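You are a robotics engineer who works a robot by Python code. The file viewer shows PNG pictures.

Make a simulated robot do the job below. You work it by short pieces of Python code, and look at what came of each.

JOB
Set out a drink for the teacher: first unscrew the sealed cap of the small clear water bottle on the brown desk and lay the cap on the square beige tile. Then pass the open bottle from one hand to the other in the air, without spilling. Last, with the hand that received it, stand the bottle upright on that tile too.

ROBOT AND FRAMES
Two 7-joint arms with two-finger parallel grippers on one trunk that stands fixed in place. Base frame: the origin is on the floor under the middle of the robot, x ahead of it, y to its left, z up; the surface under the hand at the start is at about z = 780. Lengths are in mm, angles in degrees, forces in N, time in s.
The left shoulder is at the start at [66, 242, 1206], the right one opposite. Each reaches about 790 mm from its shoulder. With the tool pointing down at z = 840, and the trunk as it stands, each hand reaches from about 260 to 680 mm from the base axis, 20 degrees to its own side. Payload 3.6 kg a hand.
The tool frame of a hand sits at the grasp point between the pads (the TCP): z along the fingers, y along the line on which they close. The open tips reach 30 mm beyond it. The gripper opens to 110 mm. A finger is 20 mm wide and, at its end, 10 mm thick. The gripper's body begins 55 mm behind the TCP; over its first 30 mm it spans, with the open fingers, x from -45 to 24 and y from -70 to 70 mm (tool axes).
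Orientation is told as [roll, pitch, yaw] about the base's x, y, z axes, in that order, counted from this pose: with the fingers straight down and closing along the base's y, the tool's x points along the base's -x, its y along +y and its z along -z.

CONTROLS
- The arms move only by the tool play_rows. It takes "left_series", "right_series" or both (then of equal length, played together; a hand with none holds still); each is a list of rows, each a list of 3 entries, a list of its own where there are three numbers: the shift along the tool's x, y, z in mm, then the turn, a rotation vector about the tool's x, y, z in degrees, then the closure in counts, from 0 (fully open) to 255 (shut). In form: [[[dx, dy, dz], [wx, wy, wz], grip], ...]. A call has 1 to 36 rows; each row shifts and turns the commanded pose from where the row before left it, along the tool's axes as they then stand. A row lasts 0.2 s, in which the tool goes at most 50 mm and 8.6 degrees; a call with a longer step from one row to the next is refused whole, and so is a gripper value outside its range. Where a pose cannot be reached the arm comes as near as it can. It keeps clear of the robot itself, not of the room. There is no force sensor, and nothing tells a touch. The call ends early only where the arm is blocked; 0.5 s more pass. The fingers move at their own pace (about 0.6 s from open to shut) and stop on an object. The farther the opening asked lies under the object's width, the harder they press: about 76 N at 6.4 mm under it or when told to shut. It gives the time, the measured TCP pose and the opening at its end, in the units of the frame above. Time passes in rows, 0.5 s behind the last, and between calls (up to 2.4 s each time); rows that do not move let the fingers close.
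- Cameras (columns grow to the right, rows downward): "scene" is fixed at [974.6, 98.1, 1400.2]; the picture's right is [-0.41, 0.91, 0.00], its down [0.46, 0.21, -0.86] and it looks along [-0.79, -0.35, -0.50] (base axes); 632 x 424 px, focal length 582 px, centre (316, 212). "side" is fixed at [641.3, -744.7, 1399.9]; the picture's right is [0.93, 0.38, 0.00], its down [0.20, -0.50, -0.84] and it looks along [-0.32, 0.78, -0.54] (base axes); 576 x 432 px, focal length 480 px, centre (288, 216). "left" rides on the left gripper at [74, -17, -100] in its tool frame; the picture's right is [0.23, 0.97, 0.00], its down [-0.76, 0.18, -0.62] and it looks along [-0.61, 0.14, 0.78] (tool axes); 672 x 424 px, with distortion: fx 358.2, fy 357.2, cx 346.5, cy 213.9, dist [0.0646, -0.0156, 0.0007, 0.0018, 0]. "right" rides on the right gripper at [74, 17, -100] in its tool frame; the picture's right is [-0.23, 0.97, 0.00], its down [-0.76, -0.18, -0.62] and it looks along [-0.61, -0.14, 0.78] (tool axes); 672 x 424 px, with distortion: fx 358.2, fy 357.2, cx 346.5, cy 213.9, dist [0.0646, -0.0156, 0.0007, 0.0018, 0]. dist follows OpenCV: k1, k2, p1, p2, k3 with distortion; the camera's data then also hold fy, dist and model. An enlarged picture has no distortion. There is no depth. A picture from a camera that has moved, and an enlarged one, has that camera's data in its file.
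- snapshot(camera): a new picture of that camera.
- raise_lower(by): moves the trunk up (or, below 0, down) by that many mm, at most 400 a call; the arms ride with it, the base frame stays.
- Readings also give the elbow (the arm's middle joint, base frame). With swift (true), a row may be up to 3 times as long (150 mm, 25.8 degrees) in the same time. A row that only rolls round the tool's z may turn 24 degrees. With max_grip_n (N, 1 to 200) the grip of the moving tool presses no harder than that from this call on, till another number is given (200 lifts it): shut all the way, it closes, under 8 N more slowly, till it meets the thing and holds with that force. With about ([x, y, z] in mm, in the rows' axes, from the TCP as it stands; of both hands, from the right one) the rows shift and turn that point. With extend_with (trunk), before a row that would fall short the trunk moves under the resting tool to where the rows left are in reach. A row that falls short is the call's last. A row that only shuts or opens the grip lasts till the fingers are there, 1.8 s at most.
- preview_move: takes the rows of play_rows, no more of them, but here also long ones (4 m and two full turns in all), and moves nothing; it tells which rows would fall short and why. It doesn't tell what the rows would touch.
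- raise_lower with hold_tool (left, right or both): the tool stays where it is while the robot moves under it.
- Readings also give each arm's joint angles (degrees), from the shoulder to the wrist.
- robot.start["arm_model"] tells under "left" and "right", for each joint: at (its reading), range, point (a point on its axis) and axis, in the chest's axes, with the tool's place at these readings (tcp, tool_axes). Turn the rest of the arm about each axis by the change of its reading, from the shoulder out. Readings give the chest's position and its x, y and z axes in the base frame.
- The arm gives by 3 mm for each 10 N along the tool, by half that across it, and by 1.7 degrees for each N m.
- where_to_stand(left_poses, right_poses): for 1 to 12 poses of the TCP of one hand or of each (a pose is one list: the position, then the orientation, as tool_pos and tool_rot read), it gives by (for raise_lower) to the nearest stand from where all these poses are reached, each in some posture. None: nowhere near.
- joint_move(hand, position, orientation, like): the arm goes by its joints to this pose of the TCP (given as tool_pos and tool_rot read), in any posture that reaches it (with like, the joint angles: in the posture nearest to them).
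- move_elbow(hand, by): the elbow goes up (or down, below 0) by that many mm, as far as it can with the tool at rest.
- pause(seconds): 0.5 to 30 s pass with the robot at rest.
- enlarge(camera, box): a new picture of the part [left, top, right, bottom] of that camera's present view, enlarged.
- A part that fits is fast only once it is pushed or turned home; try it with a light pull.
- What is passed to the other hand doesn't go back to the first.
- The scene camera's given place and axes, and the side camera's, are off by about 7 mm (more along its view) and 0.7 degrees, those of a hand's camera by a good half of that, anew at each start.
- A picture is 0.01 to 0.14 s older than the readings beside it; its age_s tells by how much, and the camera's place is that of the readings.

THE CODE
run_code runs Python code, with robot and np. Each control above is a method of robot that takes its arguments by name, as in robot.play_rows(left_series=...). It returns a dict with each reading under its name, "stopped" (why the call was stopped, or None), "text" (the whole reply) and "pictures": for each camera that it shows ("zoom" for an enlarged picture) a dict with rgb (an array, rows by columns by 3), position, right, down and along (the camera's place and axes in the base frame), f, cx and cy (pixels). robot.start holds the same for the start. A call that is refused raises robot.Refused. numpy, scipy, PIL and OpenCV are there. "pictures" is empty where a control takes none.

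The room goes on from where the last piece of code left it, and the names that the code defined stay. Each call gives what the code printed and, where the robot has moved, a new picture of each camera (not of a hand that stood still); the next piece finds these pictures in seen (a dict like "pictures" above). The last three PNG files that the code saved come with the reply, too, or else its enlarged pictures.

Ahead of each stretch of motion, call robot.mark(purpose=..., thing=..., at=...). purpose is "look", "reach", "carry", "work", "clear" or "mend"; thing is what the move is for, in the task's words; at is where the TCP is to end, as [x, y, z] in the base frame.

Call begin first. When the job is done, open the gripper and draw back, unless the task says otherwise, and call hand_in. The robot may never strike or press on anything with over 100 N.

Request:
begin()

```text
The code runs in /workdir/runs/start0.
t: 0.0
left_tool_pos: [484.2, 48.6, 1217.3]
left_tool_rot: [0.0, 0.1, 0.0]
left_width: 109.9
left_joint angles: [127.9, 14.5, -97.2, 78.3, 159.3, -119.3, 104.1]
left_elbow: [337.8, 290.3, 1359.0]
right_tool_pos: [457.6, -361.1, 1230.3]
right_tool_rot: [-0.1, -0.1, 0.1]
right_width: 110.1
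right_joint angles: [137.3, 57.8, -105.6, 91.6, 163.9, -137.9, 86.6]
right_elbow: [218.1, -489.4, 1320.5]
trunk travel left (down, up): [-322.0, 441.0]
chest position: [48.1, -0.9, 1208.2]
chest axes: [[0.9916, -0.0002, -0.1291], [0.0002, 1.0, 0.0001], [0.1291, -0.0002, 0.9916]]
at 0 s; pictures: scene, right, left, side
```

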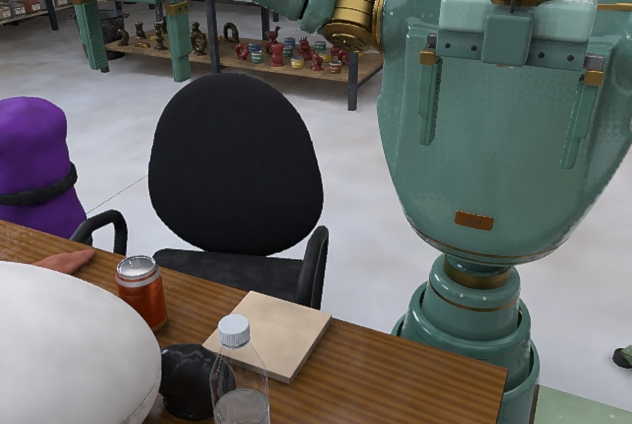

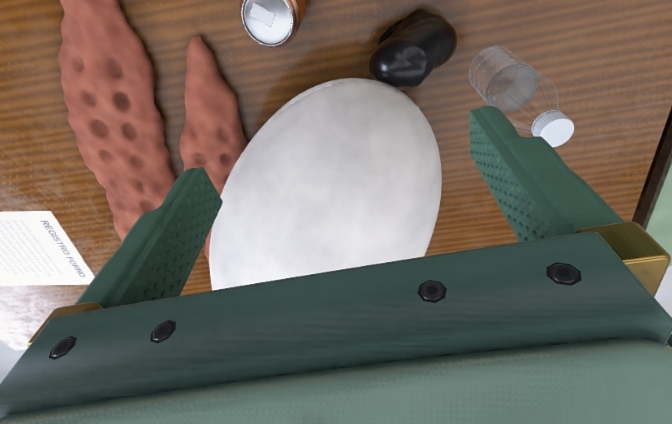

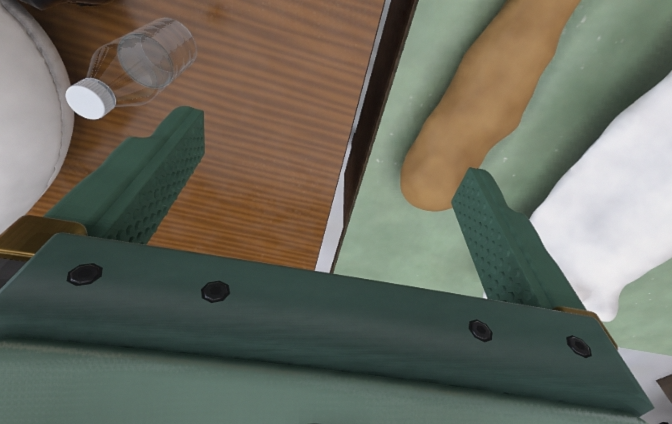

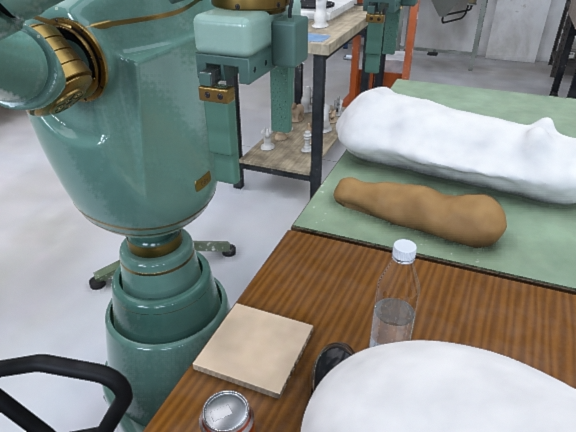

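```python
import numpy as np, json
from PIL import Image
print(robot.start.keys())
print(json.dumps(robot.start["arm_model"], default=lambda o: np.array(o).tolist(), indent=0).replace("\n"," "))
for k,p in robot.start["pictures"].items():
    print(k,{a:(b if a!='rgb' else b.shape) for a,b in p.items()})
z1=robot.enlarge(camera="scene",box=[130,260,350,424])
z2=robot.enlarge(camera="side",box=[300,220,460,380])
z3=robot.enlarge(camera="side",box=[170,280,370,432])
for z in (z1,z2,z3):
    print({a:(b if a!='rgb' else b.shape) for a,b in z['pictures']['zoom'].items()})
```

```text
dict_keys(['stopped', 'text', 't', 'left_tool_pos', 'left_tool_rot', 'left_width', 'left_joint angles', 'left_elbow', 'right_tool_pos', 'right_tool_rot', 'right_width', 'right_joint angles', 'right_elbow', 'trunk travel left (down, up)', 'chest position', 'chest axes', 'pictures', 'arm_model'])
{ "left": { "at": [ 127.89, 14.52, -97.23, 78.26, 159.26, -119.35, 104.14 ], "range": [ [ -66.0, 170.0 ], [ -23.0, 147.0 ], [ -147.0, 147.0 ], [ 2.0, 144.0 ], [ -164.0, 164.0 ], [ -164.0, 164.0 ], [ -172.0, 172.0 ] ], "point": [ [ 19.3, 173.9, 0.2 ], [ 19.3, 241.9, 0.2 ], [ 90.8, 265.4, 55.9 ], [ 265.6, 292.2, 187.4 ], [ 324.7, 223.1, 220.0 ], [ 407.6, 48.9, 254.1 ], [ 414.7, 48.9, 199.5 ] ], "axis": [ [ 0.0, -1.0, 0.0001 ], [ -0.6146, 0.0001, 0.7888 ], [ -0.7636, -0.2509, -0.5949 ], [ 0.5848, 0.1217, -0.802 ], [ -0.4233, 0.8892, -0.1738 ], [ -0.8975, 0.211, 0.3873 ], [ -0.1293, 0.0003, 0.9916 ] ], "slides": [ false, false, false, false, false, false, false ], "tcp": [ 432.2, 48.9, 65.7 ], "tool_axes": [ [ -0.9916, -0.0008, -0.1293 ], [ -0.0008, 1.0, -0.0004 ], [ 0.1293, -0.0003, -0.9916 ] ] }, "right": { "at": [ 137.3, 57.85, -105.58, 91.62, 163.86, -137.9, 86.61 ], "range": [ [ -66.0, 170.0 ], [ -23.0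, 147.0 ], [ -147.0, 147.0 ], [ 2.0, 144.0 ], [ -164.0, 164.0 ], [ -164.0, 164.0 ], [ -172.0, 172.0 ] ], "point": [ [ 19.3, -173.5, 0.2 ], [ 19.3, -241.5, 0.2 ], [ 53.1, -320.8, 36.9 ], [ 153.7, -490.7, 134.5 ], [ 233.0, -465.5, 183.7 ], [ 377.9, -360.5, 263.3 ], [ 385.1, -360.6, 208.8 ] ], "axis": [ [ 0.0, -1.0, 0.0001 ], [ 0.7353, -0.0001, -0.6777 ], [ 0.3606, -0.8466, 0.3914 ], [ -0.5541, 0.1431, 0.82 ], [ 0.7398, 0.5363, 0.4063 ], [ 0.9228, -0.051, -0.3819 ], [ 0.1317, -0.0016, -0.9913 ] ], "slides": [ false, false, false, false, false, false, false ], "tcp": [ 402.9, -360.8, 75.0 ], "tool_axes": [ [ -0.9913, -0.0013, -0.1317 ], [ -0.0011, 1.0, -0.0018 ], [ 0.1317, -0.0016, -0.9913 ] ] } }
scene {'position': array([ 974.6,   98.1, 1400.2]), 'right': array([-0.4112,  0.9116,  0.    ]), 'down': array([ 0.4598,  0.2074, -0.8634]), 'along': array([-0.7871, -0.355 , -0.5044]), 'f': 582.5, 'cx': 316.0, 'cy': 212.0, 'age_s': 0.104, 'rgb': (424, 632, 3)}
right {'position': array([ 382.5, -343.9, 1331.3]), 'right': array([2.271e-01, 9.739e-01, 7.000e-04]), 'down': array([ 0.7601, -0.1776,  0.625 ]), 'along': array([ 0.6088, -0.1414, -0.7806]), 'f': 358.2, 'cx': 346.5, 'cy': 213.9, 'fy': 357.2, 'dist': array([ 0.0646, -0.0156,  0.0007,  0.0018,  0.    ]), 'model': 'radial', 'age_s': 0.037, 'rgb': (424, 672, 3)}
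left {'position': array([ 412.3,   30.1, 1317.8]), 'right': array([-2.282e-01,  9.736e-01, -5.000e-04]), 'down': array([0.7616, 0.1788, 0.6229]), 'along': array([ 0.6066,  0.1418, -0.7823]), 'f': 358.2, 'cx': 346.5, 'cy': 213.9, 'fy': 357.2, 'dist': array([ 0.0646, -0.0156,  0.0007,  0.0018,  0.    ]), 'model': 'radial', 'age_s': 0.02, 'rgb': (424, 672, 3)}
side {'position': array([ 641.3, -744.7, 1399.9]), 'right': array([0.9268, 0.3754, 0.    ]), 'down': array([ 0.2043, -0.5043, -0.839 ]), 'along': array([-0.315 ,  0.7776, -0.5441]), 'f': 479.6, 'cx': 288.0, 'cy': 216.0, 'age_s': 0.101, 'rgb': (432, 576, 3)}
{'position': array([ 974.6,   98.1, 1400.2]), 'right': array([-0.4112,  0.9116,  0.    ]), 'down': array([ 0.4598,  0.2074, -0.8634]), 'along': array([-0.7871, -0.355 , -0.5044]), 'f': 1505.9, 'cx': 512.5, 'cy': -124.1, 'age_s': 0.104, 'rgb': (424, 632, 3)}
{'position': array([ 641.3, -744.7, 1399.9]), 'right': array([0.9268, 0.3754, 0.    ]), 'down': array([ 0.2043, -0.5043, -0.839 ]), 'along': array([-0.315 ,  0.7776, -0.5441]), 'f': 1294.9, 'cx': 39.6, 'cy': -10.8, 'age_s': 0.101, 'rgb': (432, 576, 3)}
{'position': array([ 641.3, -744.7, 1399.9]), 'right': array([0.9268, 0.3754, 0.    ]), 'down': array([ 0.2043, -0.5043, -0.839 ]), 'along': array([-0.315 ,  0.7776, -0.5441]), 'f': 1363.0, 'cx': 339.2, 'cy': -181.9, 'age_s': 0.101, 'rgb': (432, 576, 3)}
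at 0 s; pictures: 002_zoom.png, 003_zoom.png, 004_zoom.png
```

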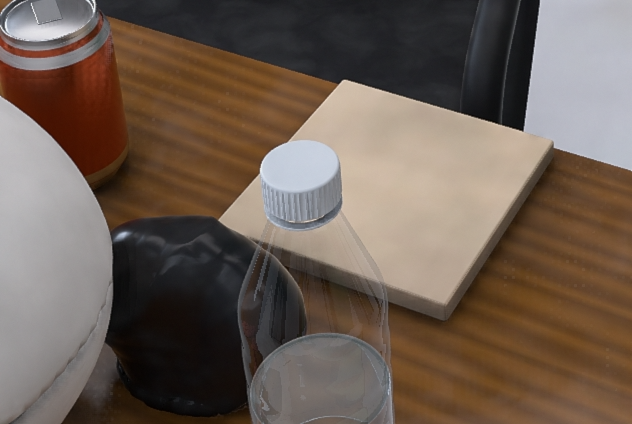

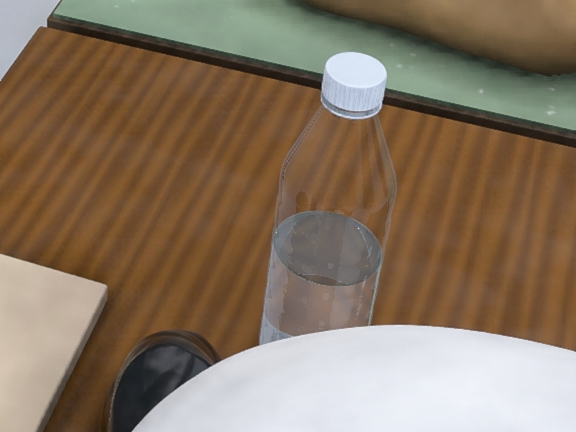

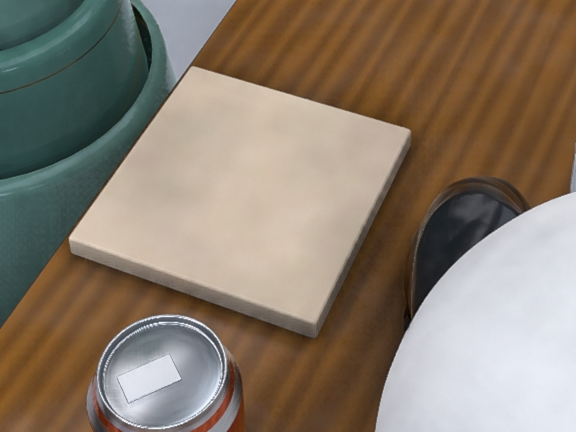

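```python
import cv2
from scipy.spatial.transform import Rotation as Rot
P0=robot.start["pictures"]
def ray(p,u,v):
    if 'dist' in p and p.get('dist') is not None:
        K=np.array([[p['f'],0,p['cx']],[0,p.get('fy',p['f']),p['cy']],[0,0,1]])
        x,y=cv2.undistortPoints(np.array([[[u,v]]],float),K,np.array(p['dist'],float))[0,0]
    else:
        x=(u-p['cx'])/p['f']; y=(v-p['cy'])/p.get('fy',p['f'])
    d=np.array(p['along'])+x*np.array(p['right'])+y*np.array(p['down'])
    return np.array(p['position'],float), d/np.linalg.norm(d)
def tri(obs):
    A=np.zeros((3,3));b=np.zeros(3);R=[]
    for p,u,v in obs:
        o,d=ray(p,u,v);M=np.eye(3)-np.outer(d,d);A+=M;b+=M@o;R.append((o,M))
    X=np.linalg.solve(A,b)
    return X.round(1),[round(float(np.linalg.norm(M@(X-o))),1) for o,M in R]
def onz(p,u,v,z):
    o,d=ray(p,u,v);return (o+d*(z-o[2])/d[2]).round(1)
def proj(p,X):
    X=np.atleast_2d(np.array(X,float))-np.array(p['position'])
    c=np.stack([X@np.array(p['right']),X@np.array(p['down']),X@np.array(p['along'])],1)
    K=np.array([[p['f'],0,p['cx']],[0,p.get('fy',p['f']),p['cy']],[0,0,1]])
    dist=np.array(p['dist'],float) if p.get('dist') is not None else np.zeros(5)
    return cv2.projectPoints(c,np.zeros(3),np.zeros(3),K,dist)[0][:,0,:]
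ZS=z1['pictures']['zoom'];ZD=z2['pictures']['zoom'];ZT=z3['pictures']['zoom']
ZR=robot.enlarge(camera="right",box=[350,0,620,170])['pictures']['zoom']
ZL=robot.enlarge(camera="left",box=[20,0,240,140])['pictures']['zoom']
print(tri([(ZS,300.5,165),(ZD,355.5,71),(P0['right'],557,129),(P0['left'],85,101)]))
print('tile',tri([(ZS,344,80),(ZT,69,238)]),tri([(ZS,553,142),(ZT,193,66)]),tri([(ZS,445,307),(ZT,411,129)]),tri([(ZS,218,220),(ZT,316,324)]))
print('tile bottom',tri([(ZS,445,321),(ZT,411,143)]))
```

```text
(array([ 588.8, -172.7,  992.6]), [3.7, 0.7, 3.2, 2.3])
tile (array([ 306.7, -325.1,  786.8]), [1.5, 1.5]) (array([ 308.1, -175.9,  787.5]), [1.5, 1.5]) (array([ 457.4, -176. ,  788.1]), [1.3, 1.3]) (array([ 455.5, -325.1,  789.1]), [4.0, 4.0])
tile bottom (array([ 457.6, -176.5,  777.1]), [1.7, 1.7])
at 0 s; pictures: 005_zoom.png, 006_zoom.png
```

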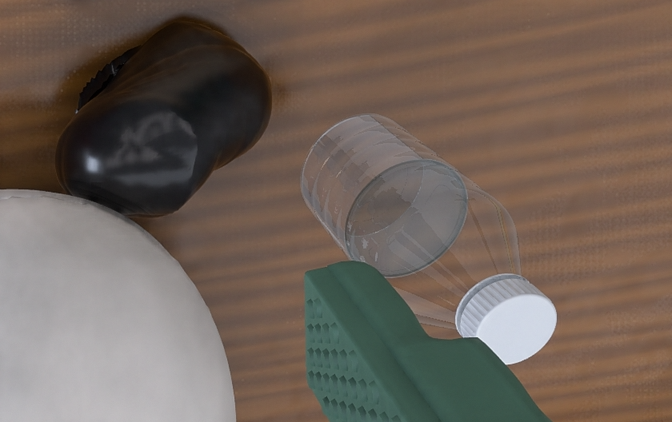

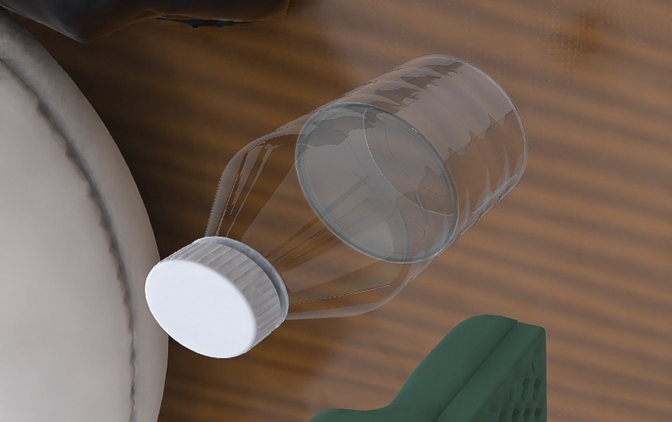

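```python
print('cap',tri([(ZS,300.5,165),(ZD,355.5,71),(ZR,517,329),(ZL,200,309)]))
print('cap hand cams',tri([(ZR,517,329),(ZL,200,309)]))
print('water',tri([(ZS,320,380),(ZD,327,248),(ZR,407,218),(ZL,377,183)]))
print('water hand',tri([(ZR,407,218),(ZL,377,183)]))
def circ(c,r,z,n=72):
    a=np.linspace(0,2*np.pi,n)
    return np.stack([c[0]+r*np.cos(a),c[1]+r*np.sin(a),np.full(n,z)],1)
def overlay(p,curves,name=None,s=2):
    im=cv2.resize(np.ascontiguousarray(p['rgb']),None,fx=s,fy=s,interpolation=cv2.INTER_CUBIC)
    for cv in curves:
        uv=proj(p,cv)
        cv2.polylines(im,[np.round((uv*s)*16).astype(np.int32)],False,(255,0,0),1,cv2.LINE_AA,4)
    if name: Image.fromarray(im).save(name)
    return im
c=(589,-173)
cur=[circ(c,17,992),circ(c,17,975),circ(c,33,778),circ(c,33,870),circ(c,33,915)]
a=overlay(ZR,cur,s=1);b=overlay(ZL,cur,s=1)
Image.fromarray(np.hstack([a,b])).save('a.png')
a=overlay(ZS,cur,s=1);b=overlay(ZD,cur,s=1)[:424]
Image.fromarray(np.hstack([a,b])).save('b.png')
```

```text
cap (array([ 590.1, -172.7,  993.6]), [4.2, 1.4, 3.7, 2.2])
cap hand cams (array([ 594.3, -173.9,  989.4]), [0.1, 0.1])
water (array([ 589.5, -173.3,  867.2]), [4.6, 1.8, 3.4, 2.3])
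water hand (array([ 593.6, -174.1,  861.5]), [0.5, 0.5])
at 0 s; pictures: a.png, b.png
```

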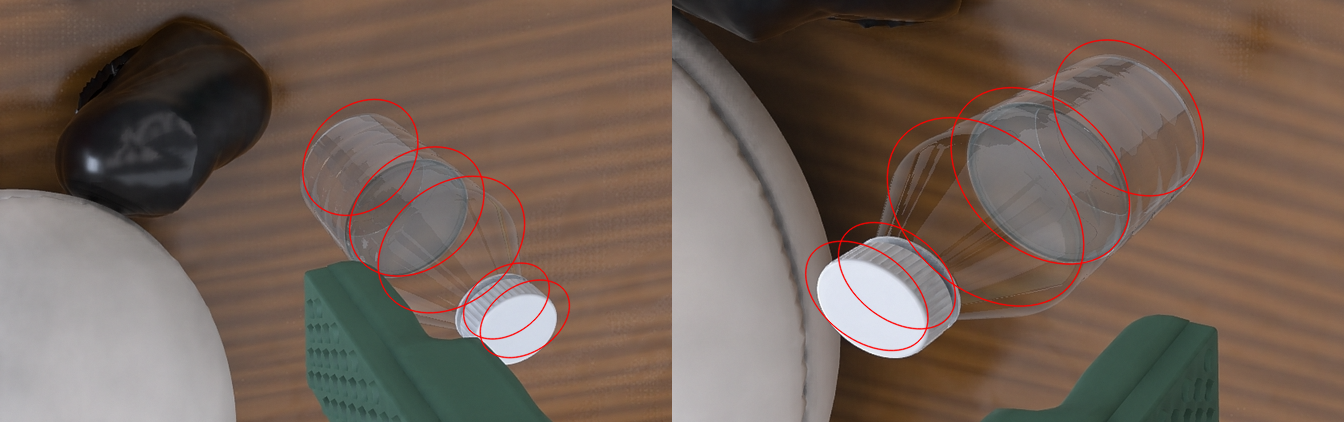

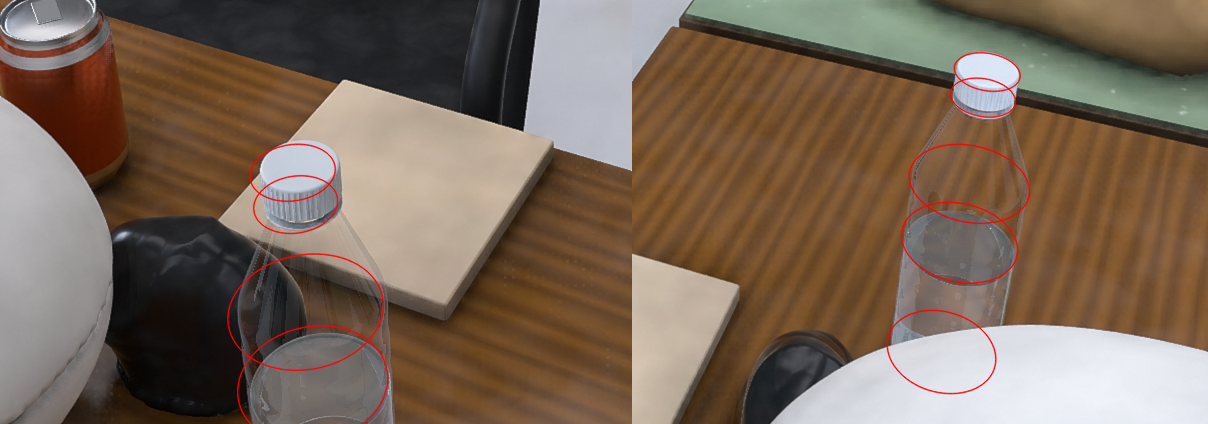

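```python
def up(p,name,s=2):
    Image.fromarray(cv2.resize(np.ascontiguousarray(p['rgb']),None,fx=s,fy=s,interpolation=cv2.INTER_CUBIC)).save(name)
S=P0['scene'];D=P0['side']
print('can',tri([(S,137,267),(D,226,411),(P0['right'],268,17)]))
print('desk edge', [onz(S,u,v,778) for u,v in [(0,220),(160,268),(333,318),(507,368),(499,423)]])
print('desk edge side', [onz(D,u,v,778) for u,v in [(289,230),(145,431),(575,294)]])
print('chest plate',tri([(S,473,220),(D,202,182)]))
print('black',tri([(ZS,190,240),(ZR,135,150)]))
print('brown thing',[tri([(D,485,220),(P0['left'],437,170)])])
a=robot.enlarge(camera="scene",box=[380,0,632,190])['pictures']['zoom']
b=robot.enlarge(camera="side",box=[150,0,430,210])['pictures']['zoom']
ZG1,ZG2=a,b
print(robot.preview_move(left_series=[[[0,0,100],[0,0,0],0]]))
```

```text
can (array([ 438.4, -442. ,  889.6]), [3.9, 0.6, 3.6])
desk edge [array([ 302.4, -922.3,  778. ]), array([ 304.3, -515.4,  778. ]), array([ 301.7, -175.3,  778. ]), array([299. ,  97.6, 778. ]), array([403.7, 103.1, 778. ])]
desk edge side [array([305.4,  90.6, 778. ]), array([ 303.6, -447.6,  778. ]), array([890.6,  96.2, 778. ])]
chest plate (array([146.7,  -1.2, 918.7]), [1.8, 1.8])
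black (array([ 525.3, -298.2,  848.9]), [10.8, 10.8])
brown thing [(array([704.1, 258.2, 795.1]), [12.9, 12.9])]
{'stopped': None, 'text': 'every row is in reach', 'every row is in reach': '', 'pictures': {}}
at 0 s; pictures: scene, side, 007_zoom.png, 008_zoom.png
```

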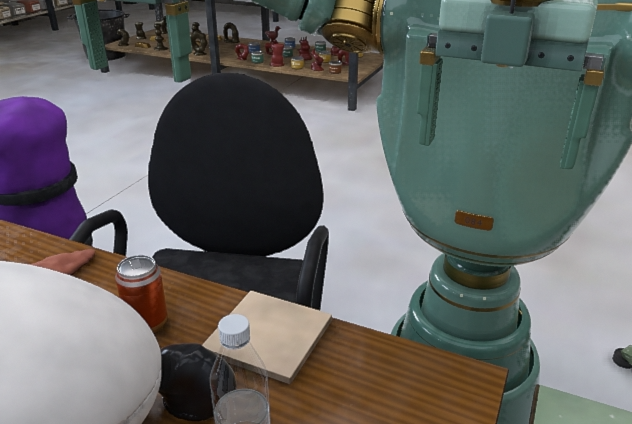

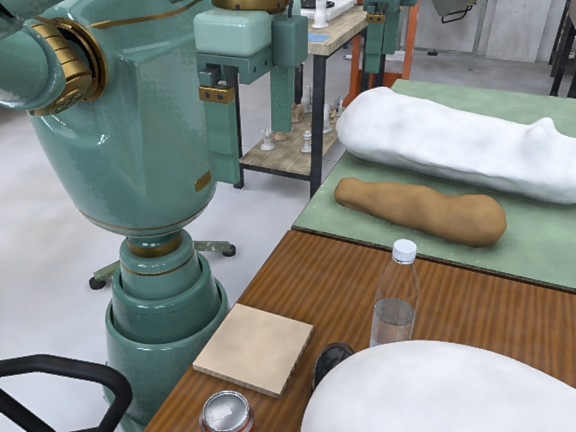

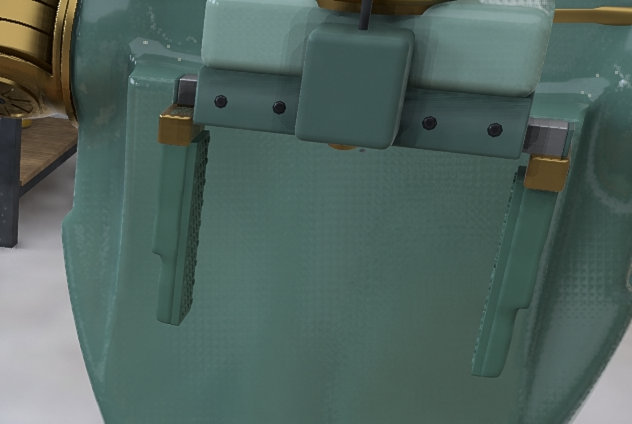

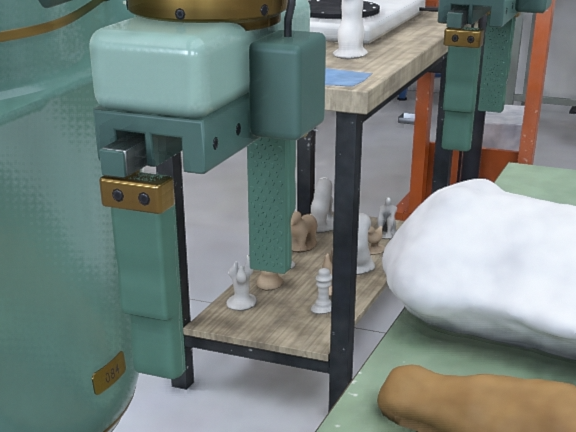

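```python
AM=robot.start['arm_model']
R0=np.diag([-1.,1,-1])
def rpy2R(r): return Rot.from_euler('xyz',r,degrees=True).as_matrix()@R0
def R2rpy(R): return Rot.from_matrix(R@R0.T).as_euler('xyz',degrees=True)
def chest(r): return np.array(r['chest position'],float),np.array(r['chest axes'],float).T
def fk(h,q,ch,full=False):
    m=AM[h];R=np.eye(3);t=np.zeros(3);pts=[];axs=[]
    for i in range(7):
        a=np.array(m['axis'][i],float);a/=np.linalg.norm(a);p=np.array(m['point'][i],float)
        pts.append(R@p+t);axs.append(R@a)
        Ri=Rot.from_rotvec(a*np.radians(q[i]-m['at'][i])).as_matrix()
        t=R@(p-Ri@p)+t;R=R@Ri
    P=R@np.array(m['tcp'])+t;Rt=R@np.array(m['tool_axes']).T
    c,C=ch
    if full: return c+C@P,C@Rt,np.array([c+C@p for p in pts]),np.array([C@a for a in axs])
    return c+C@P,C@Rt
st=robot.start;CH=chest(st)
for h in('left','right'):
    P,R,pts,ax=fk(h,st[h+'_joint angles'],CH,True);print(h,P.round(1),R2rpy(R).round(1),pts.round(0)[[1,3,5]])
def sideR(yaw,tilt,camup=True):
    y=np.radians(yaw);t=np.radians(tilt)
    z=np.array([np.cos(y)*np.cos(t),np.sin(y)*np.cos(t),-np.sin(t)])
    x=np.array([np.cos(y)*np.sin(t),np.sin(y)*np.sin(t),np.cos(t)])*(1 if camup else -1)
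    return np.stack([x,np.cross(z,x),z],1)
def topR(yaw): return rpy2R([0,0,yaw])
def pose(p,R): return [float(v) for v in p]+[float(v) for v in R2rpy(R)]
for yaw in(-30,-45,-60):
  for tilt in (10,25):
    for cu in(True,False):
        r=robot.where_to_stand(left_poses=[pose([591,-173,885],sideR(yaw,tilt,cu))],right_poses=[pose([591,-173,1009],topR(0))])
        print(yaw,tilt,cu,r['text'])
```

```text
left [ 484.7   47.4 1217.6] [-0.1  0.  -0.1] [[  67.  241. 1206.]
 [ 336.  291. 1360.]
 [ 485.   48. 1408.]]
right [ 457.3 -361.5 1230.5] [-0.1 -0.1  0.1] [[  67. -242. 1206.]
 [ 218. -491. 1322.]
 [ 457. -361. 1420.]]
-30 10 True by: -200.0
-30 10 False by: -200.0
-30 25 True by: -200.0
-30 25 False by: -200.0
-45 10 True by: -200.0
-45 10 False by: -200.0
-45 25 True by: -200.0
-45 25 False by: -200.0
-60 10 True by: -200.0
-60 10 False by: -200.0
-60 25 True by: -200.0
-60 25 False by: -200.0
at 0 s; pictures: scene, side
```

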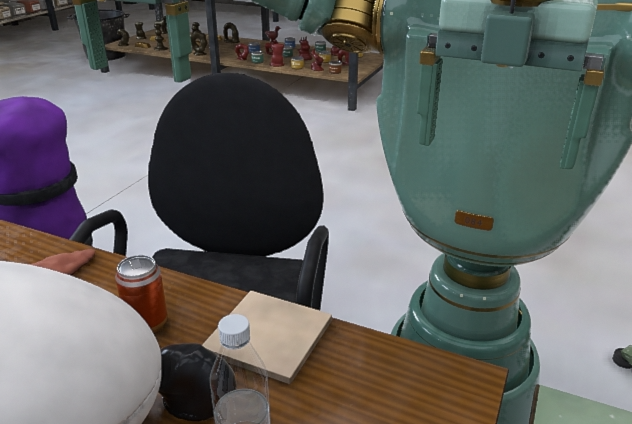

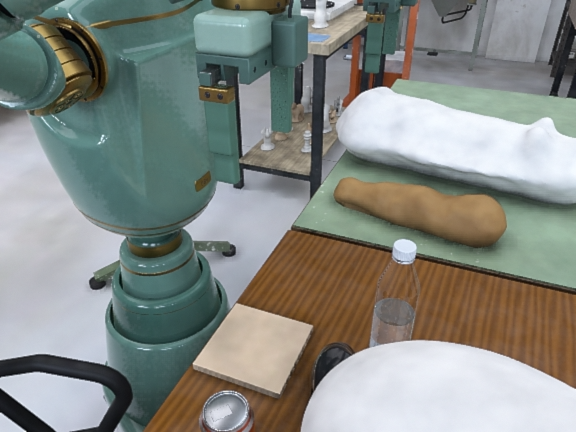

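```python
from scipy.optimize import least_squares
PR=P0['right'];PL=P0['left']
obsW=[(S,u,v) for u,v in [(0,261),(50,270),(100,286),(140,315),(160,350),(159,390),(143,423)]]+\
 [(D,u,v) for u,v in [(301,430),(312,395),(340,362),(380,344),(420,340),(470,346),(520,362),(575,388)]]+\
 [(PR,u,v) for u,v in [(210,260),(222,195),(250,140),(300,95),(355,78),(400,91),(430,130),(442,180),(428,250)]]+\
 [(PL,u,v) for u,v in [(0,2),(40,35),(65,75),(73,120),(62,170),(30,210)]]
def fit_ell(obs,x0,w=0.01):
    rays=[ray(*o) for o in obs]
    def f(x):
        c=x[:3];ax=np.abs(x[3:6]);R=Rot.from_rotvec(x[6:9]).as_matrix();r=[]
        for o,d in rays:
            oo=R.T@(o-c)/ax;dd=R.T@d/ax;dd/=np.linalg.norm(dd)
            r.append((np.linalg.norm(oo-(oo@dd)*dd)-1)*ax.mean())
        return np.r_[r,w*(x[:6]-x0[:6]),x[6:9]*3]
    s=least_squares(f,x0);return s.x,np.abs(s.fun).max()
xW,e=fit_ell(obsW,np.array([680,-400,870,180,120,100,0,0,0.]));print(xW.round(2),e)
def ell_pts(x,n=40):
    a,b=np.meshgrid(np.linspace(0,2*np.pi,n),np.linspace(-np.pi/2,np.pi/2,n))
    u=np.stack([np.cos(a)*np.cos(b),np.sin(a)*np.cos(b),np.sin(b)],-1).reshape(-1,3)
    return x[:3]+(u*np.abs(x[3:6]))@Rot.from_rotvec(x[6:9]).as_matrix().T
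W=ell_pts(xW);print(W.min(0),W.max(0))
obsB=[(ZS,u,v) for u,v in [(112,232),(170,216),(220,220),(280,268),(306,320),(240,412),(180,412),(125,385),(108,340)]]+\
 [(ZR,u,v) for u,v in [(56,160),(75,200),(160,215),(215,175),(270,100),(240,45),(185,15),(130,50),(80,95)]]+\
 [(ZD,u,v) for u,v in [(108,420),(125,360),(175,330),(218,352)]]
xB,e=fit_ell(obsB,np.array([520,-270,820,40,40,40,0,0,0.]));print(xB.round(2),e)
B=ell_pts(xB);print(B.min(0),B.max(0))
```

```text
[ 7.3104e+02 -4.5699e+02  9.1869e+02  2.2984e+02  1.6038e+02  1.2265e+02
 -1.7000e-01 -2.1000e-01 -6.7000e-01] 7.725533360608286
[ 528.10116456 -643.24988799  786.96372519] [ 933.96903835 -270.2131724  1050.35246032]
[ 5.3122e+02 -2.8643e+02  8.0619e+02  3.5040e+01  6.8870e+01  5.6900e+01
 -1.1500e+00 -6.0000e-02  3.1000e-01] 8.837820086588867
[ 492.96328484 -343.85265595  739.61416654] [ 569.36480636 -229.03308572  872.86382937]
at 0 s; pictures: none, as the robot has not moved
```

```python
def ik(h,P,R,ch,q0,wq=0.02,qref=None):
    rg=np.array(AM[h]['range'],float);qref=np.array(q0 if qref is None else qref,float)
    def f(q):
        p,r=fk(h,q,ch)
        return np.r_[p-P,np.degrees(Rot.from_matrix(r@R.T).as_rotvec())*3,wq*(q-qref)]
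    s=least_squares(f,np.clip(q0,rg[:,0]+1.01,rg[:,1]-1.01),bounds=(rg[:,0]+1,rg[:,1]-1))
    return s.x,np.linalg.norm(s.fun[:6])
def interp(P0_,R0_,P1,R1,n):
    rv=Rot.from_matrix(R1@R0_.T).as_rotvec()
    return [(np.array(P0_)+(np.array(P1)-np.array(P0_))*k/n,Rot.from_rotvec(rv*k/n).as_matrix()@R0_) for k in range(1,n+1)]
def track(h,poses,ch,q,verbose=True):
    out=[]
    for P,R in poses:
        q,e=ik(h,P,R,ch,q);out.append((q,e))
    if verbose:
        p,r,pts,_=fk(h,q,ch,True)
        print(h,'q',q.round(0),'maxerr',round(max(e for _,e in out),1),'elbow',pts[3].round(0),'wrist',pts[5].round(0),'reach',round(np.linalg.norm(pts[5]-pts[1])))
    return q,out
CH2=(CH[0]+[0,0,-200],CH[1])
qL=np.array(st['left_joint angles']);qR=np.array(st['right_joint angles'])
pL,RL=fk('left',qL,CH2);pR,RR=fk('right',qR,CH2)
for yaw in(-35,-50,-65):
  for tilt in (10,25):
    for cu in(True,False):
        print(yaw,tilt,cu,end=' ')
        R1=sideR(yaw,tilt,cu)
        print(round(np.degrees(Rot.from_matrix(R1@RL.T).magnitude())),end=' ')
        track('left',interp(pL,RL,[591,-173,885],R1,12),CH2,qL)
for yaw in(0,-45,-80):
    track('right',interp(pR,RR,[591,-173,1009],topR(yaw),8),CH2,qR)
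```

```text
-35 10 True 153 left q [ 80.   1. -85.  83. 163.  56.  63.] maxerr 0.4 elbow [366. 215. 916.] wrist [438. -66. 918.] reach 489
-35 10 False 86 left q [ 90.   0. -97.  83.  14. -56. 107.] maxerr 0.0 elbow [376. 214. 962.] wrist [438. -66. 918.] reach 489
-35 25 True 151 left q [ 129.  -18. -146.   81.  163.   27.  163.] maxerr 32.0 elbow [ 328.  130. 1140.] wrist [471. -41. 956.] reach 495
-35 25 False 73 left q [ 95.  -1. -95.  80.  43. -57.  89.] maxerr 0.0 elbow [378. 205. 990.] wrist [450. -74. 965.] reach 497
-50 10 True 142 left q [ 113.   -4. -128.   81.  151.   37.  134.] maxerr 0.0 elbow [ 371.  195. 1071.] wrist [471. -30. 918.] reach 494
-50 10 False 92 left q [ 80.   5. -83.  81.  17. -32.  72.] maxerr 0.0 elbow [367. 241. 914.] wrist [471. -30. 918.] reach 494
-50 25 True 138 left q [ 129.  -17. -146.   78.  154.   20.  170.] maxerr 0.0 elbow [ 329.  132. 1141.] wrist [480. -41. 965.] reach 502
-50 25 False 80 left q [ 89.   3. -86.  78.  51. -42.  56.] maxerr 0.0 elbow [377. 229. 960.] wrist [480. -41. 965.] reach 502
-65 10 True 131 left q [  94.    6. -101.   74.  142.    4.  126.] maxerr 0.0 elbow [380. 247. 979.] wrist [512.  -3. 918.] reach 515
-65 10 False 99 left q [ 87.   7. -91.  74.  57.  -6.  27.] maxerr 0.0 elbow [375. 250. 948.] wrist [512.  -3. 918.] reach 515
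-65 25 True 126 left q [ 111.   -0. -119.   72.  141.   -3.  154.] maxerr 0.0 elbow [ 374.  214. 1064.] wrist [518. -17. 965.] reach 521
-65 25 False 89 left q [ 82.   3. -75.  72.  81. -39.  10.] maxerr 0.0 elbow [372. 231. 932.] wrist [518. -17. 965.] reach 521
right q [ 122.   18. -100.   53.  156. -128.   81.] maxerr 0.0 elbow [ 347. -312. 1128.] wrist [ 591. -173. 1199.] reach 563
right q [ 127.   17. -112.   53.  161. -120.  119.] maxerr 0.0 elbow [ 339. -306. 1148.] wrist [ 591. -173. 1199.] reach 563
right q [ 129.   16. -116.   53.  163. -118.  152.] maxerr 0.0 elbow [ 336. -303. 1154.] wrist [ 591. -173. 1199.] reach 563
at 0 s; pictures: none, as the robot has not moved
```

```python
def rows_from(P,R,poses,grip):
    rows=[];P=np.array(P,float)
    g=grip if hasattr(grip,'__len__') else [grip]*len(poses)
    for (P1,R1),gg in zip(poses,g):
        rows.append([[float(v) for v in R.T@(np.array(P1)-P)],[float(v) for v in np.degrees(Rot.from_matrix(R.T@R1).as_rotvec())],int(round(gg))])
        P=np.array(P1,float);R=R1
    return rows
pL=np.array(st['left_tool_pos']);RL=rpy2R(st['left_tool_rot']);pR=np.array(st['right_tool_pos']);RR=rpy2R(st['right_tool_rot'])
print('R',robot.where_to_stand(right_poses=[pose([591,-173,1009],topR(0))])['text'])
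for yaw in(-35,-50,-65):
  for tilt in (10,25):
    for cu in(True,False):
        R1=sideR(yaw,tilt,cu)
        print(yaw,tilt,cu,robot.where_to_stand(left_poses=[pose([591,-173,885],R1)])['text'],'|',robot.preview_move(left_series=rows_from(pL,RL,interp(pL,RL,[591,-173,885],R1,20),0))['text'])
        track('left',interp(pL,RL,[591,-173,885],R1,12),CH,qL)
print(robot.preview_move(right_series=rows_from(pR,RR,interp(pR,RR,[591,-173,1009],topR(-80),20),0))['text'])
track('right',interp(pR,RR,[591,-173,1009],topR(-80),8),CH,qR)
```

```text
R by: -200.0
-35 10 True by: -200.0 | every row is in reach
left q [ 32. -22. -29.  55.   8.  -8. 171.] maxerr 6.4 elbow [210. 111. 959.] wrist [441. -58. 916.] reach 560
-35 10 False by: -200.0 | every row is in reach
left q [  70.   -9. -110.   54.  -23.  -45.  133.] maxerr 0.0 elbow [ 332.  166. 1056.] wrist [438. -66. 918.] reach 561
-35 25 True by: -200.0 | left hand would fall short: row 19, 20 (row 19: joint 3, 5 at its end (1 is at the shoulder); short by 19.0 mm and 7.0 degrees; another posture of the arm reaches the last pose; with extend_with the robot looks for a place from which the rows are in reach)
left q [ 53.  -9. -69.  59. 163.  39.  43.] maxerr 4.6 elbow [ 292.  166. 1001.] wrist [449. -75. 965.] reach 551
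-35 25 False by: -200.0 | every row is in reach
left q [  74.   -8. -104.   59.    9.  -40.  102.] maxerr 0.0 elbow [ 344.  171. 1076.] wrist [450. -74. 965.] reach 551
-50 10 True by: -200.0 | every row is in reach
left q [  67.   -4. -101.   52.  109.   22.  134.] maxerr 0.0 elbow [ 332.  190. 1046.] wrist [471. -30. 918.] reach 565
-50 10 False by: -200.0 | every row is in reach
left q [ 50.  -6. -64.  52. -29.  -2.  66.] maxerr 0.0 elbow [284. 180. 988.] wrist [471. -30. 918.] reach 565
-50 25 True by: -200.0 | every row is in reach
left q [  93.  -16. -144.   57.  145.   26.  150.] maxerr 0.0 elbow [ 359.  138. 1158.] wrist [480. -41. 965.] reach 555
-50 25 False by: -200.0 | every row is in reach
left q [ 68.  -3. -92.  57.  18. -19.  62.] maxerr 0.0 elbow [ 337.  195. 1054.] wrist [480. -41. 965.] reach 555
-65 10 True by: -200.0 | every row is in reach
left q [ 55.  -8. -63.  40. 144. -24.  83.] maxerr 0.0 elbow [ 302.  174. 1009.] wrist [512.  -3. 918.] reach 583
-65 10 False by: -200.0 | every row is in reach
left q [ 66.  -5. -96.  40.  21.  22.  34.] maxerr 0.0 elbow [ 330.  182. 1045.] wrist [512.  -3. 918.] reach 583
-65 25 True by: -200.0 | every row is in reach
left q [ 72.  -4. -95.  48. 129. -12. 125.] maxerr 0.0 elbow [ 344.  190. 1069.] wrist [518. -17. 965.] reach 573
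-65 25 False by: -200.0 | every row is in reach
left q [ 62.  -5. -72.  48.  97. -23. -39.] maxerr 0.1 elbow [ 323.  186. 1033.] wrist [518. -17. 965.] reach 572
every row is in reach
right q [ 111.   22. -116.   69.  136.  -90.  148.] maxerr 0.0 elbow [ 361. -337. 1262.] wrist [ 591. -173. 1199.] reach 528
at 0 s; pictures: scene, side
```

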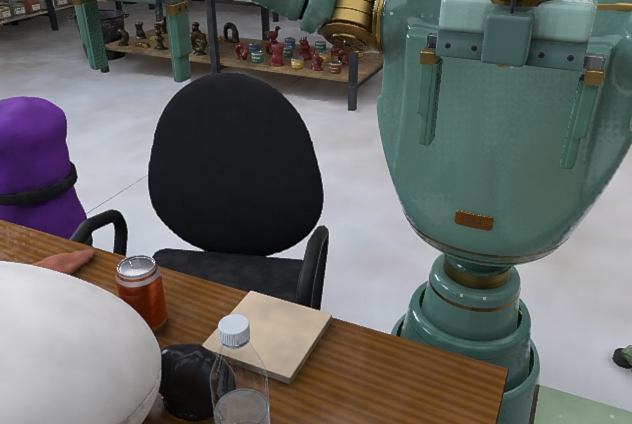

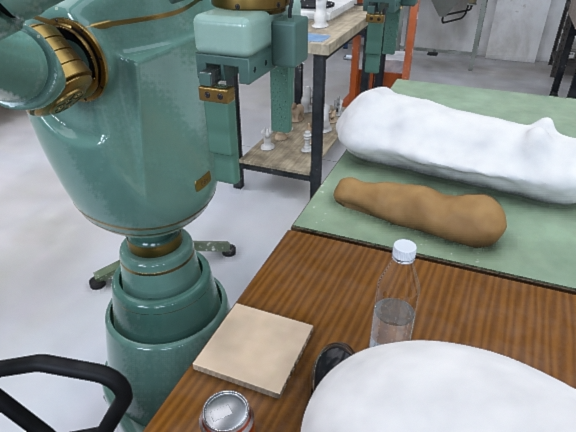

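```python
print('cam in side pic',proj(D,PR['position']),'in scene',proj(S,PR['position']))
print('armrest',[onz(D,60,360,z) for z in (650,700,750)],[onz(S,320,230,z) for z in (650,700,750)])
print('chair back top',[onz(S,228,73,z) for z in (800,900,1000)])
ZB=robot.enlarge(camera="side",box=[340,232,452,352])['pictures']['zoom']
c=(589,-173)
cur=[]
for z in range(878,1000,20):
    cur.append(np.array([[c[0]+s*0.996*45,c[1]+s*0.091*45,z] for s in(-1,1)]))
overlay(ZB,cur,'a.png')
# simulate
def yawpath(P,y0,y1,n): return [(np.array(P,float),topR(y0+(y1-y0)*k/n)) for k in range(1,n+1)]
q1,_=track('right',interp(pR,RR,[591,-173,1009],topR(-90),8),CH,qR)
q2,_=track('right',yawpath([591,-173,1009],-90,235,14),CH,q1)
for cap in ([420,-213,821],[420,-288,821],[345,-213,821]):
  for yw in (235,180):
    q3,_=track('right',interp([591,-173,1040],topR(235),cap,topR(yw),8),CH,q2)
qL1,_=track('left',interp(pL,RL,[591,-173,890],sideR(-45,17,False),12),CH,qL)
q3,_=track('right',interp([591,-173,1040],topR(235),[420,-213,821],topR(235),8),CH,q2)
for H,yl,yr in (([430,-60,930],-80,80),([480,-80,930],-70,90),([430,-100,930],-80,80),([430,-60,1000],-80,80),([450,-100,930],-65,75)):
    print(H,yl,yr)
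    ql,_=track('left',interp([591,-173,900],sideR(-45,17,False),np.array(H)+[0,0,58],sideR(yl,17,False),10),CH,qL1)
    qr,_=track('right',interp([420,-213,870],topR(235),H,sideR(yr,10,True),10),CH,q3)
    qr2,_=track('right',interp(H,sideR(yr,10,True),[368,-264,842],sideR(50,10,True),10),CH,qr)
```

```text
cam in side pic [[188.41077531  -3.95491677]] in scene [[174.77722731 -57.62015801]]
armrest [array([ -12.7, -322.9,  650. ]), array([  30.9, -351. ,  700. ]), array([  74.5, -379.2,  750. ])] [array([-121.2, -385.5,  650. ]), array([ -48.1, -353.2,  700. ]), array([  24.9, -321. ,  750. ])]
chair back top [array([-704.5, -992.6,  800. ]), array([-424.7, -810.9,  900. ]), array([-145. , -629.2, 1000. ])]
right q [ 112.   22. -119.   69.  138.  -88.  156.] maxerr 0.0 elbow [ 360. -334. 1267.] wrist [ 591. -173. 1199.] reach 528
right q [  82.   22.  -62.   69.  116. -132. -147.] maxerr 0.0 elbow [ 359. -335. 1138.] wrist [ 591. -173. 1199.] reach 528
right q [  48.   43.  -63.  107.   90. -109. -144.] maxerr 0.0 elbow [ 237. -437. 1028.] wrist [ 420. -213. 1011.] reach 404
right q [  53.   45.  -70.  107.   90. -104.  -89.] maxerr 0.0 elbow [ 247. -442. 1045.] wrist [ 420. -213. 1011.] reach 404
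right q [  44.   53.  -57.  107.   90. -104. -157.] maxerr 0.0 elbow [ 203. -476. 1048.] wrist [ 420. -288. 1011.] reach 406
right q [  49.   55.  -65.  107.   91.  -99. -102.] maxerr 0.0 elbow [ 212. -482. 1064.] wrist [ 420. -288. 1011.] reach 406
right q [  43.   50.  -67.  122.   86. -108. -135.] maxerr 0.0 elbow [ 205. -465. 1034.] wrist [ 345. -213. 1011.] reach 341
right q [  49.   52.  -74.  122.   86. -104.  -80.] maxerr 0.0 elbow [ 216. -469. 1049.] wrist [ 345. -213. 1011.] reach 341
left q [ 63.  -3. -88.  58. -15. -22.  90.] maxerr 0.0 elbow [ 323.  194. 1031.] wrist [462. -45. 946.] reach 553
right q [  48.   43.  -63.  107.   90. -109. -144.] maxerr 0.0 elbow [ 237. -437. 1028.] wrist [ 420. -213. 1011.] reach 404
[430, -60, 930] -80 80
left q [  84.   33. -106.  111.   -9.   -3.   82.] maxerr 0.0 elbow [ 336.  386. 1135.] wrist [ 398.  119. 1044.] reach 388
right q [  86.   45. -123.  106.   38.   32. -171.] maxerr 0.4 elbow [ 296. -447. 1143.] wrist [ 398. -244.  963.] reach 410
right q [  -1.   68.  -44.  105.   14.   35. -171.] maxerr 0.0 elbow [  68. -524. 1069.] wrist [ 248. -407.  875.] reach 411
[480, -80, 930] -70 90
left q [  83.   27. -103.  104.   -3.  -12.   84.] maxerr 0.0 elbow [ 347.  359. 1127.] wrist [ 418.   91. 1044.] reach 414
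right q [  31.  -14.   21.   92.  135. -163. -171.] maxerr 47.2 elbow [ 212. -175.  936.] wrist [ 478. -270.  999.] reach 461
right q [  12.  -14.   54.  112.  140. -163. -171.] maxerr 73.8 elbow [ 107. -189.  900.] wrist [ 268. -427.  933.] reach 386
[430, -100, 930] -80 80
left q [  84.   26. -105.  107.   -6.   -7.   83.] maxerr 0.0 elbow [ 351.  351. 1132.] wrist [ 398.   79. 1044.] reach 403
right q [  20.  -18.   25.  107.  135. -163. -171.] maxerr 37.3 elbow [ 159. -156.  919.] wrist [ 406. -289.  993.] reach 403
right q [  12.  -14.   54.  112.  140. -163. -171.] maxerr 73.8 elbow [ 107. -189.  900.] wrist [ 268. -427.  933.] reach 386
[430, -60, 1000] -80 80
left q [  98.   33. -108.  117.    3.   -5.   83.] maxerr 0.0 elbow [ 343.  390. 1199.] wrist [ 398.  119. 1114.] reach 365
right q [  23.  -22.   19.  113.  131. -160. -171.] maxerr 19.1 elbow [ 173. -134.  931.] wrist [ 411. -253. 1047.] reach 379
right q [  12.  -14.   54.  112.  140. -163. -171.] maxerr 73.8 elbow [ 107. -189.  900.] wrist [ 268. -427.  933.] reach 386
[450, -100, 930] -65 75
left q [  79.   25. -100.  111.    3.  -29.   85.] maxerr 0.0 elbow [ 345.  346. 1106.] wrist [ 373.   65. 1044.] reach 389
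right q [  87.   50. -124.  104.   38.   35. -171.] maxerr 0.4 elbow [ 280. -466. 1150.] wrist [ 402. -281.  963.] reach 415
right q [  -1.   68.  -44.  105.   14.   35. -171.] maxerr 0.0 elbow [  68. -524. 1069.] wrist [ 248. -407.  875.] reach 411
at 0 s; pictures: a.png
```

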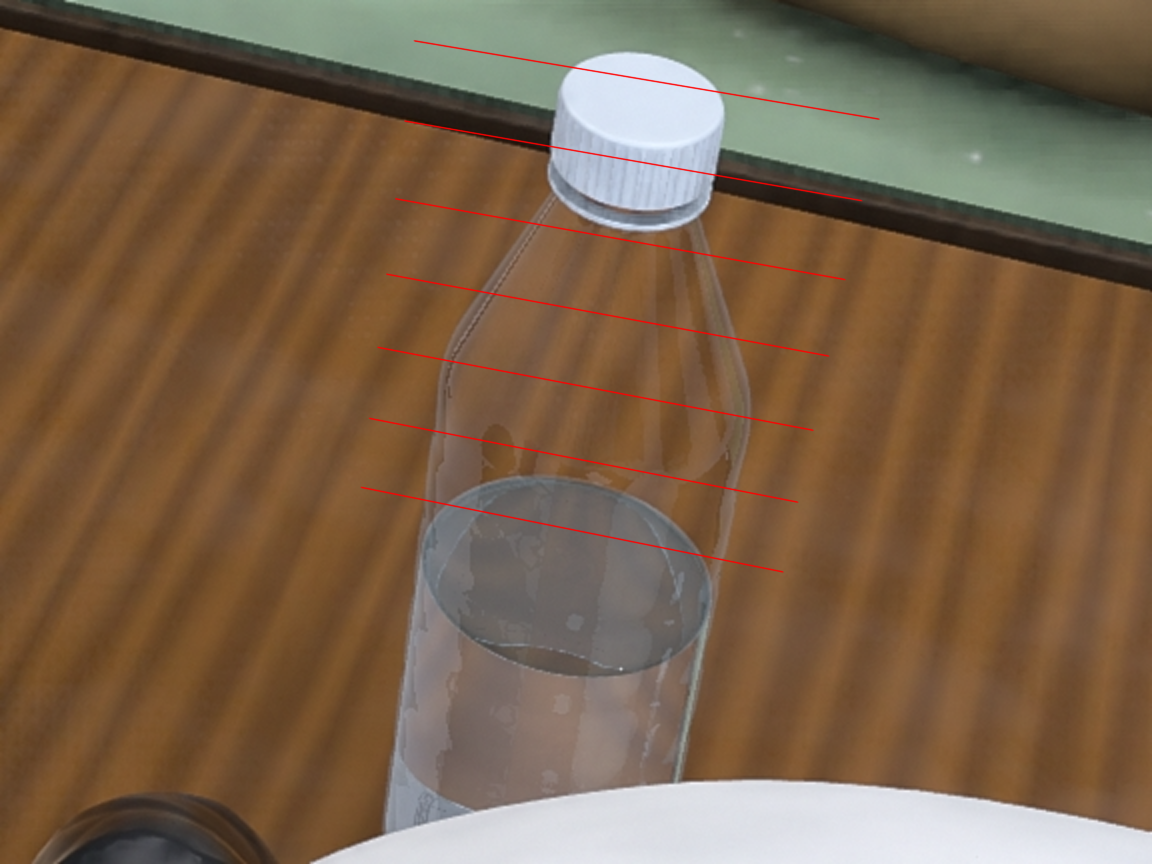

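```python
def chain(P,R,keys):
    out=[]
    for P1,R1,n in keys:
        out+=interp(P,R,P1,R1,n);P,R=np.array(P1,float),R1
    return out
C=[591,-173]
for H,yl,yr in (([430,-60,930],-80,80),([450,-100,930],-70,85)):
    H=np.array(H,float)
    # A
    pr=chain(pR,RR,[(C+[1009],topR(-90),4),(C+[1009],topR(70),3),(C+[1009],topR(235),3),([420,-213,821],topR(235),4),(H,sideR(yr,10,True),12),([368,-264,842],sideR(50,10,True),8)])
    print('A right',robot.preview_move(right_series=rows_from(pR,RR,pr,0))['text'])
    pr=chain(pR,RR,[(C+[1009],topR(-90),4),(C+[1009],topR(70),3),(C+[1009],topR(235),3),([420,-213,821],topR(150),4),(H+[0,0,58],sideR(yr,12,False),12),([368,-264,900],sideR(50,12,False),8)])
    print('D right',robot.preview_move(right_series=rows_from(pR,RR,pr,0))['text'])
    q,o=track('right',pr,CH,qR);print(np.array([a for a,_ in o]).round(0)[[9,13,17,21,25,29,33]])
    for y0 in(-45,-55,-65):
        Rg=sideR(y0,15,True);G=np.array(C+[835.])
        pl=chain(pL,RL,[(G-95*Rg[:,2],Rg,18),(G,Rg,3),(G+[0,0,30],Rg,2),(H,sideR(yl,15,True),10)])
        print('D left',y0,robot.preview_move(left_series=rows_from(pL,RL,pl,0))['text'])
        q,o=track('left',pl,CH,qL);print(np.array([a for a,_ in o]).round(0)[[8,17,20,27,32]])
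```

```text
A right right hand would fall short: row 20 (row 20: joint 7 at its end (1 is at the shoulder); short by 14.0 mm and 6.0 degrees; another posture of the arm reaches the last pose; with extend_with the robot looks for a place from which the rows are in reach)
D right every row is in reach
right q [-26.  48.   3. 118. 136. -36. -82.] maxerr 0.0 elbow [ -22. -476. 1016.] wrist [ 249. -406.  939.] reach 362
[[  82.   22.  -62.   69.  116. -131. -147.]
 [  54.   45.  -72.  107.   90. -103.  -59.]
 [  53.   47.  -62.  105.  110.  -90.  -56.]
 [  45.   47.  -52.  107.  120.  -71.  -52.]
 [  33.   44.  -44.  114.  117.  -44.  -46.]
 [   4.   56.  -25.  121.  124.  -32.  -65.]
 [ -26.   48.    3.  118.  136.  -36.  -82.]]
D left -45 every row is in reach
left q [ 50.  31. -73. 103.  97. -22. 141.] maxerr 0.0 elbow [ 265.  376. 1003.] wrist [398. 121. 979.] reach 419
[[ 99.  27. -98.  96. 119. -47. 131.]
 [ 23.  -3. -39.  81.  28. -24. 171.]
 [ 44. -14. -52.  41.  32.  -1. 170.]
 [ 43.  12. -63.  85.  57. -20. 169.]
 [ 50.  31. -73. 103.  97. -22. 141.]]
D left -55 every row is in reach
left q [  90.   24. -126.  103.   84.   25.  159.] maxerr 2.5 elbow [ 357.  348. 1153.] wrist [398. 121. 979.] reach 419
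[[  98.   26.  -96.   90.  130.  -54.  122.]
 [  74.   11. -115.   76.  116.   30.  129.]
 [  70.  -12. -122.   37.   90.   25.  171.]
 [  83.   11. -121.   82.  101.   25.  149.]
 [  90.   24. -126.  103.   84.   25.  159.]]
D left -65 every row is in reach
left q [ 67.  32. -95. 103. 135.  -4. 105.] maxerr 0.4 elbow [ 308.  383. 1063.] wrist [398. 121. 979.] reach 419
[[ 97.  24. -95.  83. 138. -63. 115.]
 [ 53.  13. -75.  68. 131. -13. 101.]
 [ 57. -19. -51.  13. 145. -37.  73.]
 [ 62.  16. -88.  79. 136.  -8. 104.]
 [ 67.  32. -95. 103. 135.  -4. 105.]]
A right right hand would fall short: row 19, 20, 21, 22, 23, 24, 25, 26, 27, 28, 29, 30, 31, 32, 33 (row 19: joint 7 at its end (1 is at the shoulder); short by 14.0 mm and 7.0 degrees; another posture of the arm reaches the last pose; with extend_with the robot looks for a place from which the rows are in reach)
D right every row is in reach
right q [-26.  52.   1. 118. 142. -32. -89.] maxerr 0.0 elbow [ -14. -488. 1029.] wrist [ 249. -406.  939.] reach 362
[[  82.   22.  -62.   69.  116. -131. -147.]
 [  54.   45.  -72.  107.   90. -103.  -59.]
 [  54.   47.  -62.  102.  113.  -92.  -59.]
 [  48.   48.  -52.  101.  129.  -78.  -58.]
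 [  37.   46.  -43.  106.  136.  -56.  -56.]
 [   8.   58.  -26.  116.  137.  -37.  -72.]
 [ -26.   52.    1.  118.  142.  -32.  -89.]]
D left -45 every row is in reach
left q [ 38.  19. -60. 101.  62. -30. 169.] maxerr 0.0 elbow [236. 318. 953.] wrist [387.  72. 979.] reach 427
[[ 99.  27. -98.  96. 119. -47. 131.]
 [ 23.  -3. -39.  81.  28. -24. 171.]
 [ 44. -14. -52.  41.  32.  -1. 170.]
 [ 36.   4. -53.  82.  46. -26. 171.]
 [ 38.  19. -60. 101.  62. -30. 169.]]
D left -55 every row is in reach
left q [  91.   16. -126.  101.  116.   34.  131.] maxerr 2.5 elbow [ 370.  303. 1153.] wrist [387.  72. 979.] reach 427
[[  98.   26.  -96.   90.  130.  -54.  122.]
 [  74.   11. -115.   76.  116.   30.  129.]
 [  70.  -12. -122.   37.   90.   25.  171.]
 [  84.    6. -123.   79.  115.   30.  138.]
 [  91.   16. -126.  101.  116.   34.  131.]]
D left -65 every row is in reach
left q [  73.   24. -104.  101.  140.   16.   98.] maxerr 0.4 elbow [ 336.  340. 1079.] wrist [387.  72. 979.] reach 427
[[  97.   24.  -95.   83.  138.  -63.  115.]
 [  53.   13.  -75.   68.  131.  -13.  101.]
 [  57.  -19.  -51.   13.  145.  -37.   73.]
 [  65.   12.  -92.   77.  138.    2.  102.]
 [  73.   24. -104.  101.  140.   16.   98.]]
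at 0 s; pictures: scene, side
```

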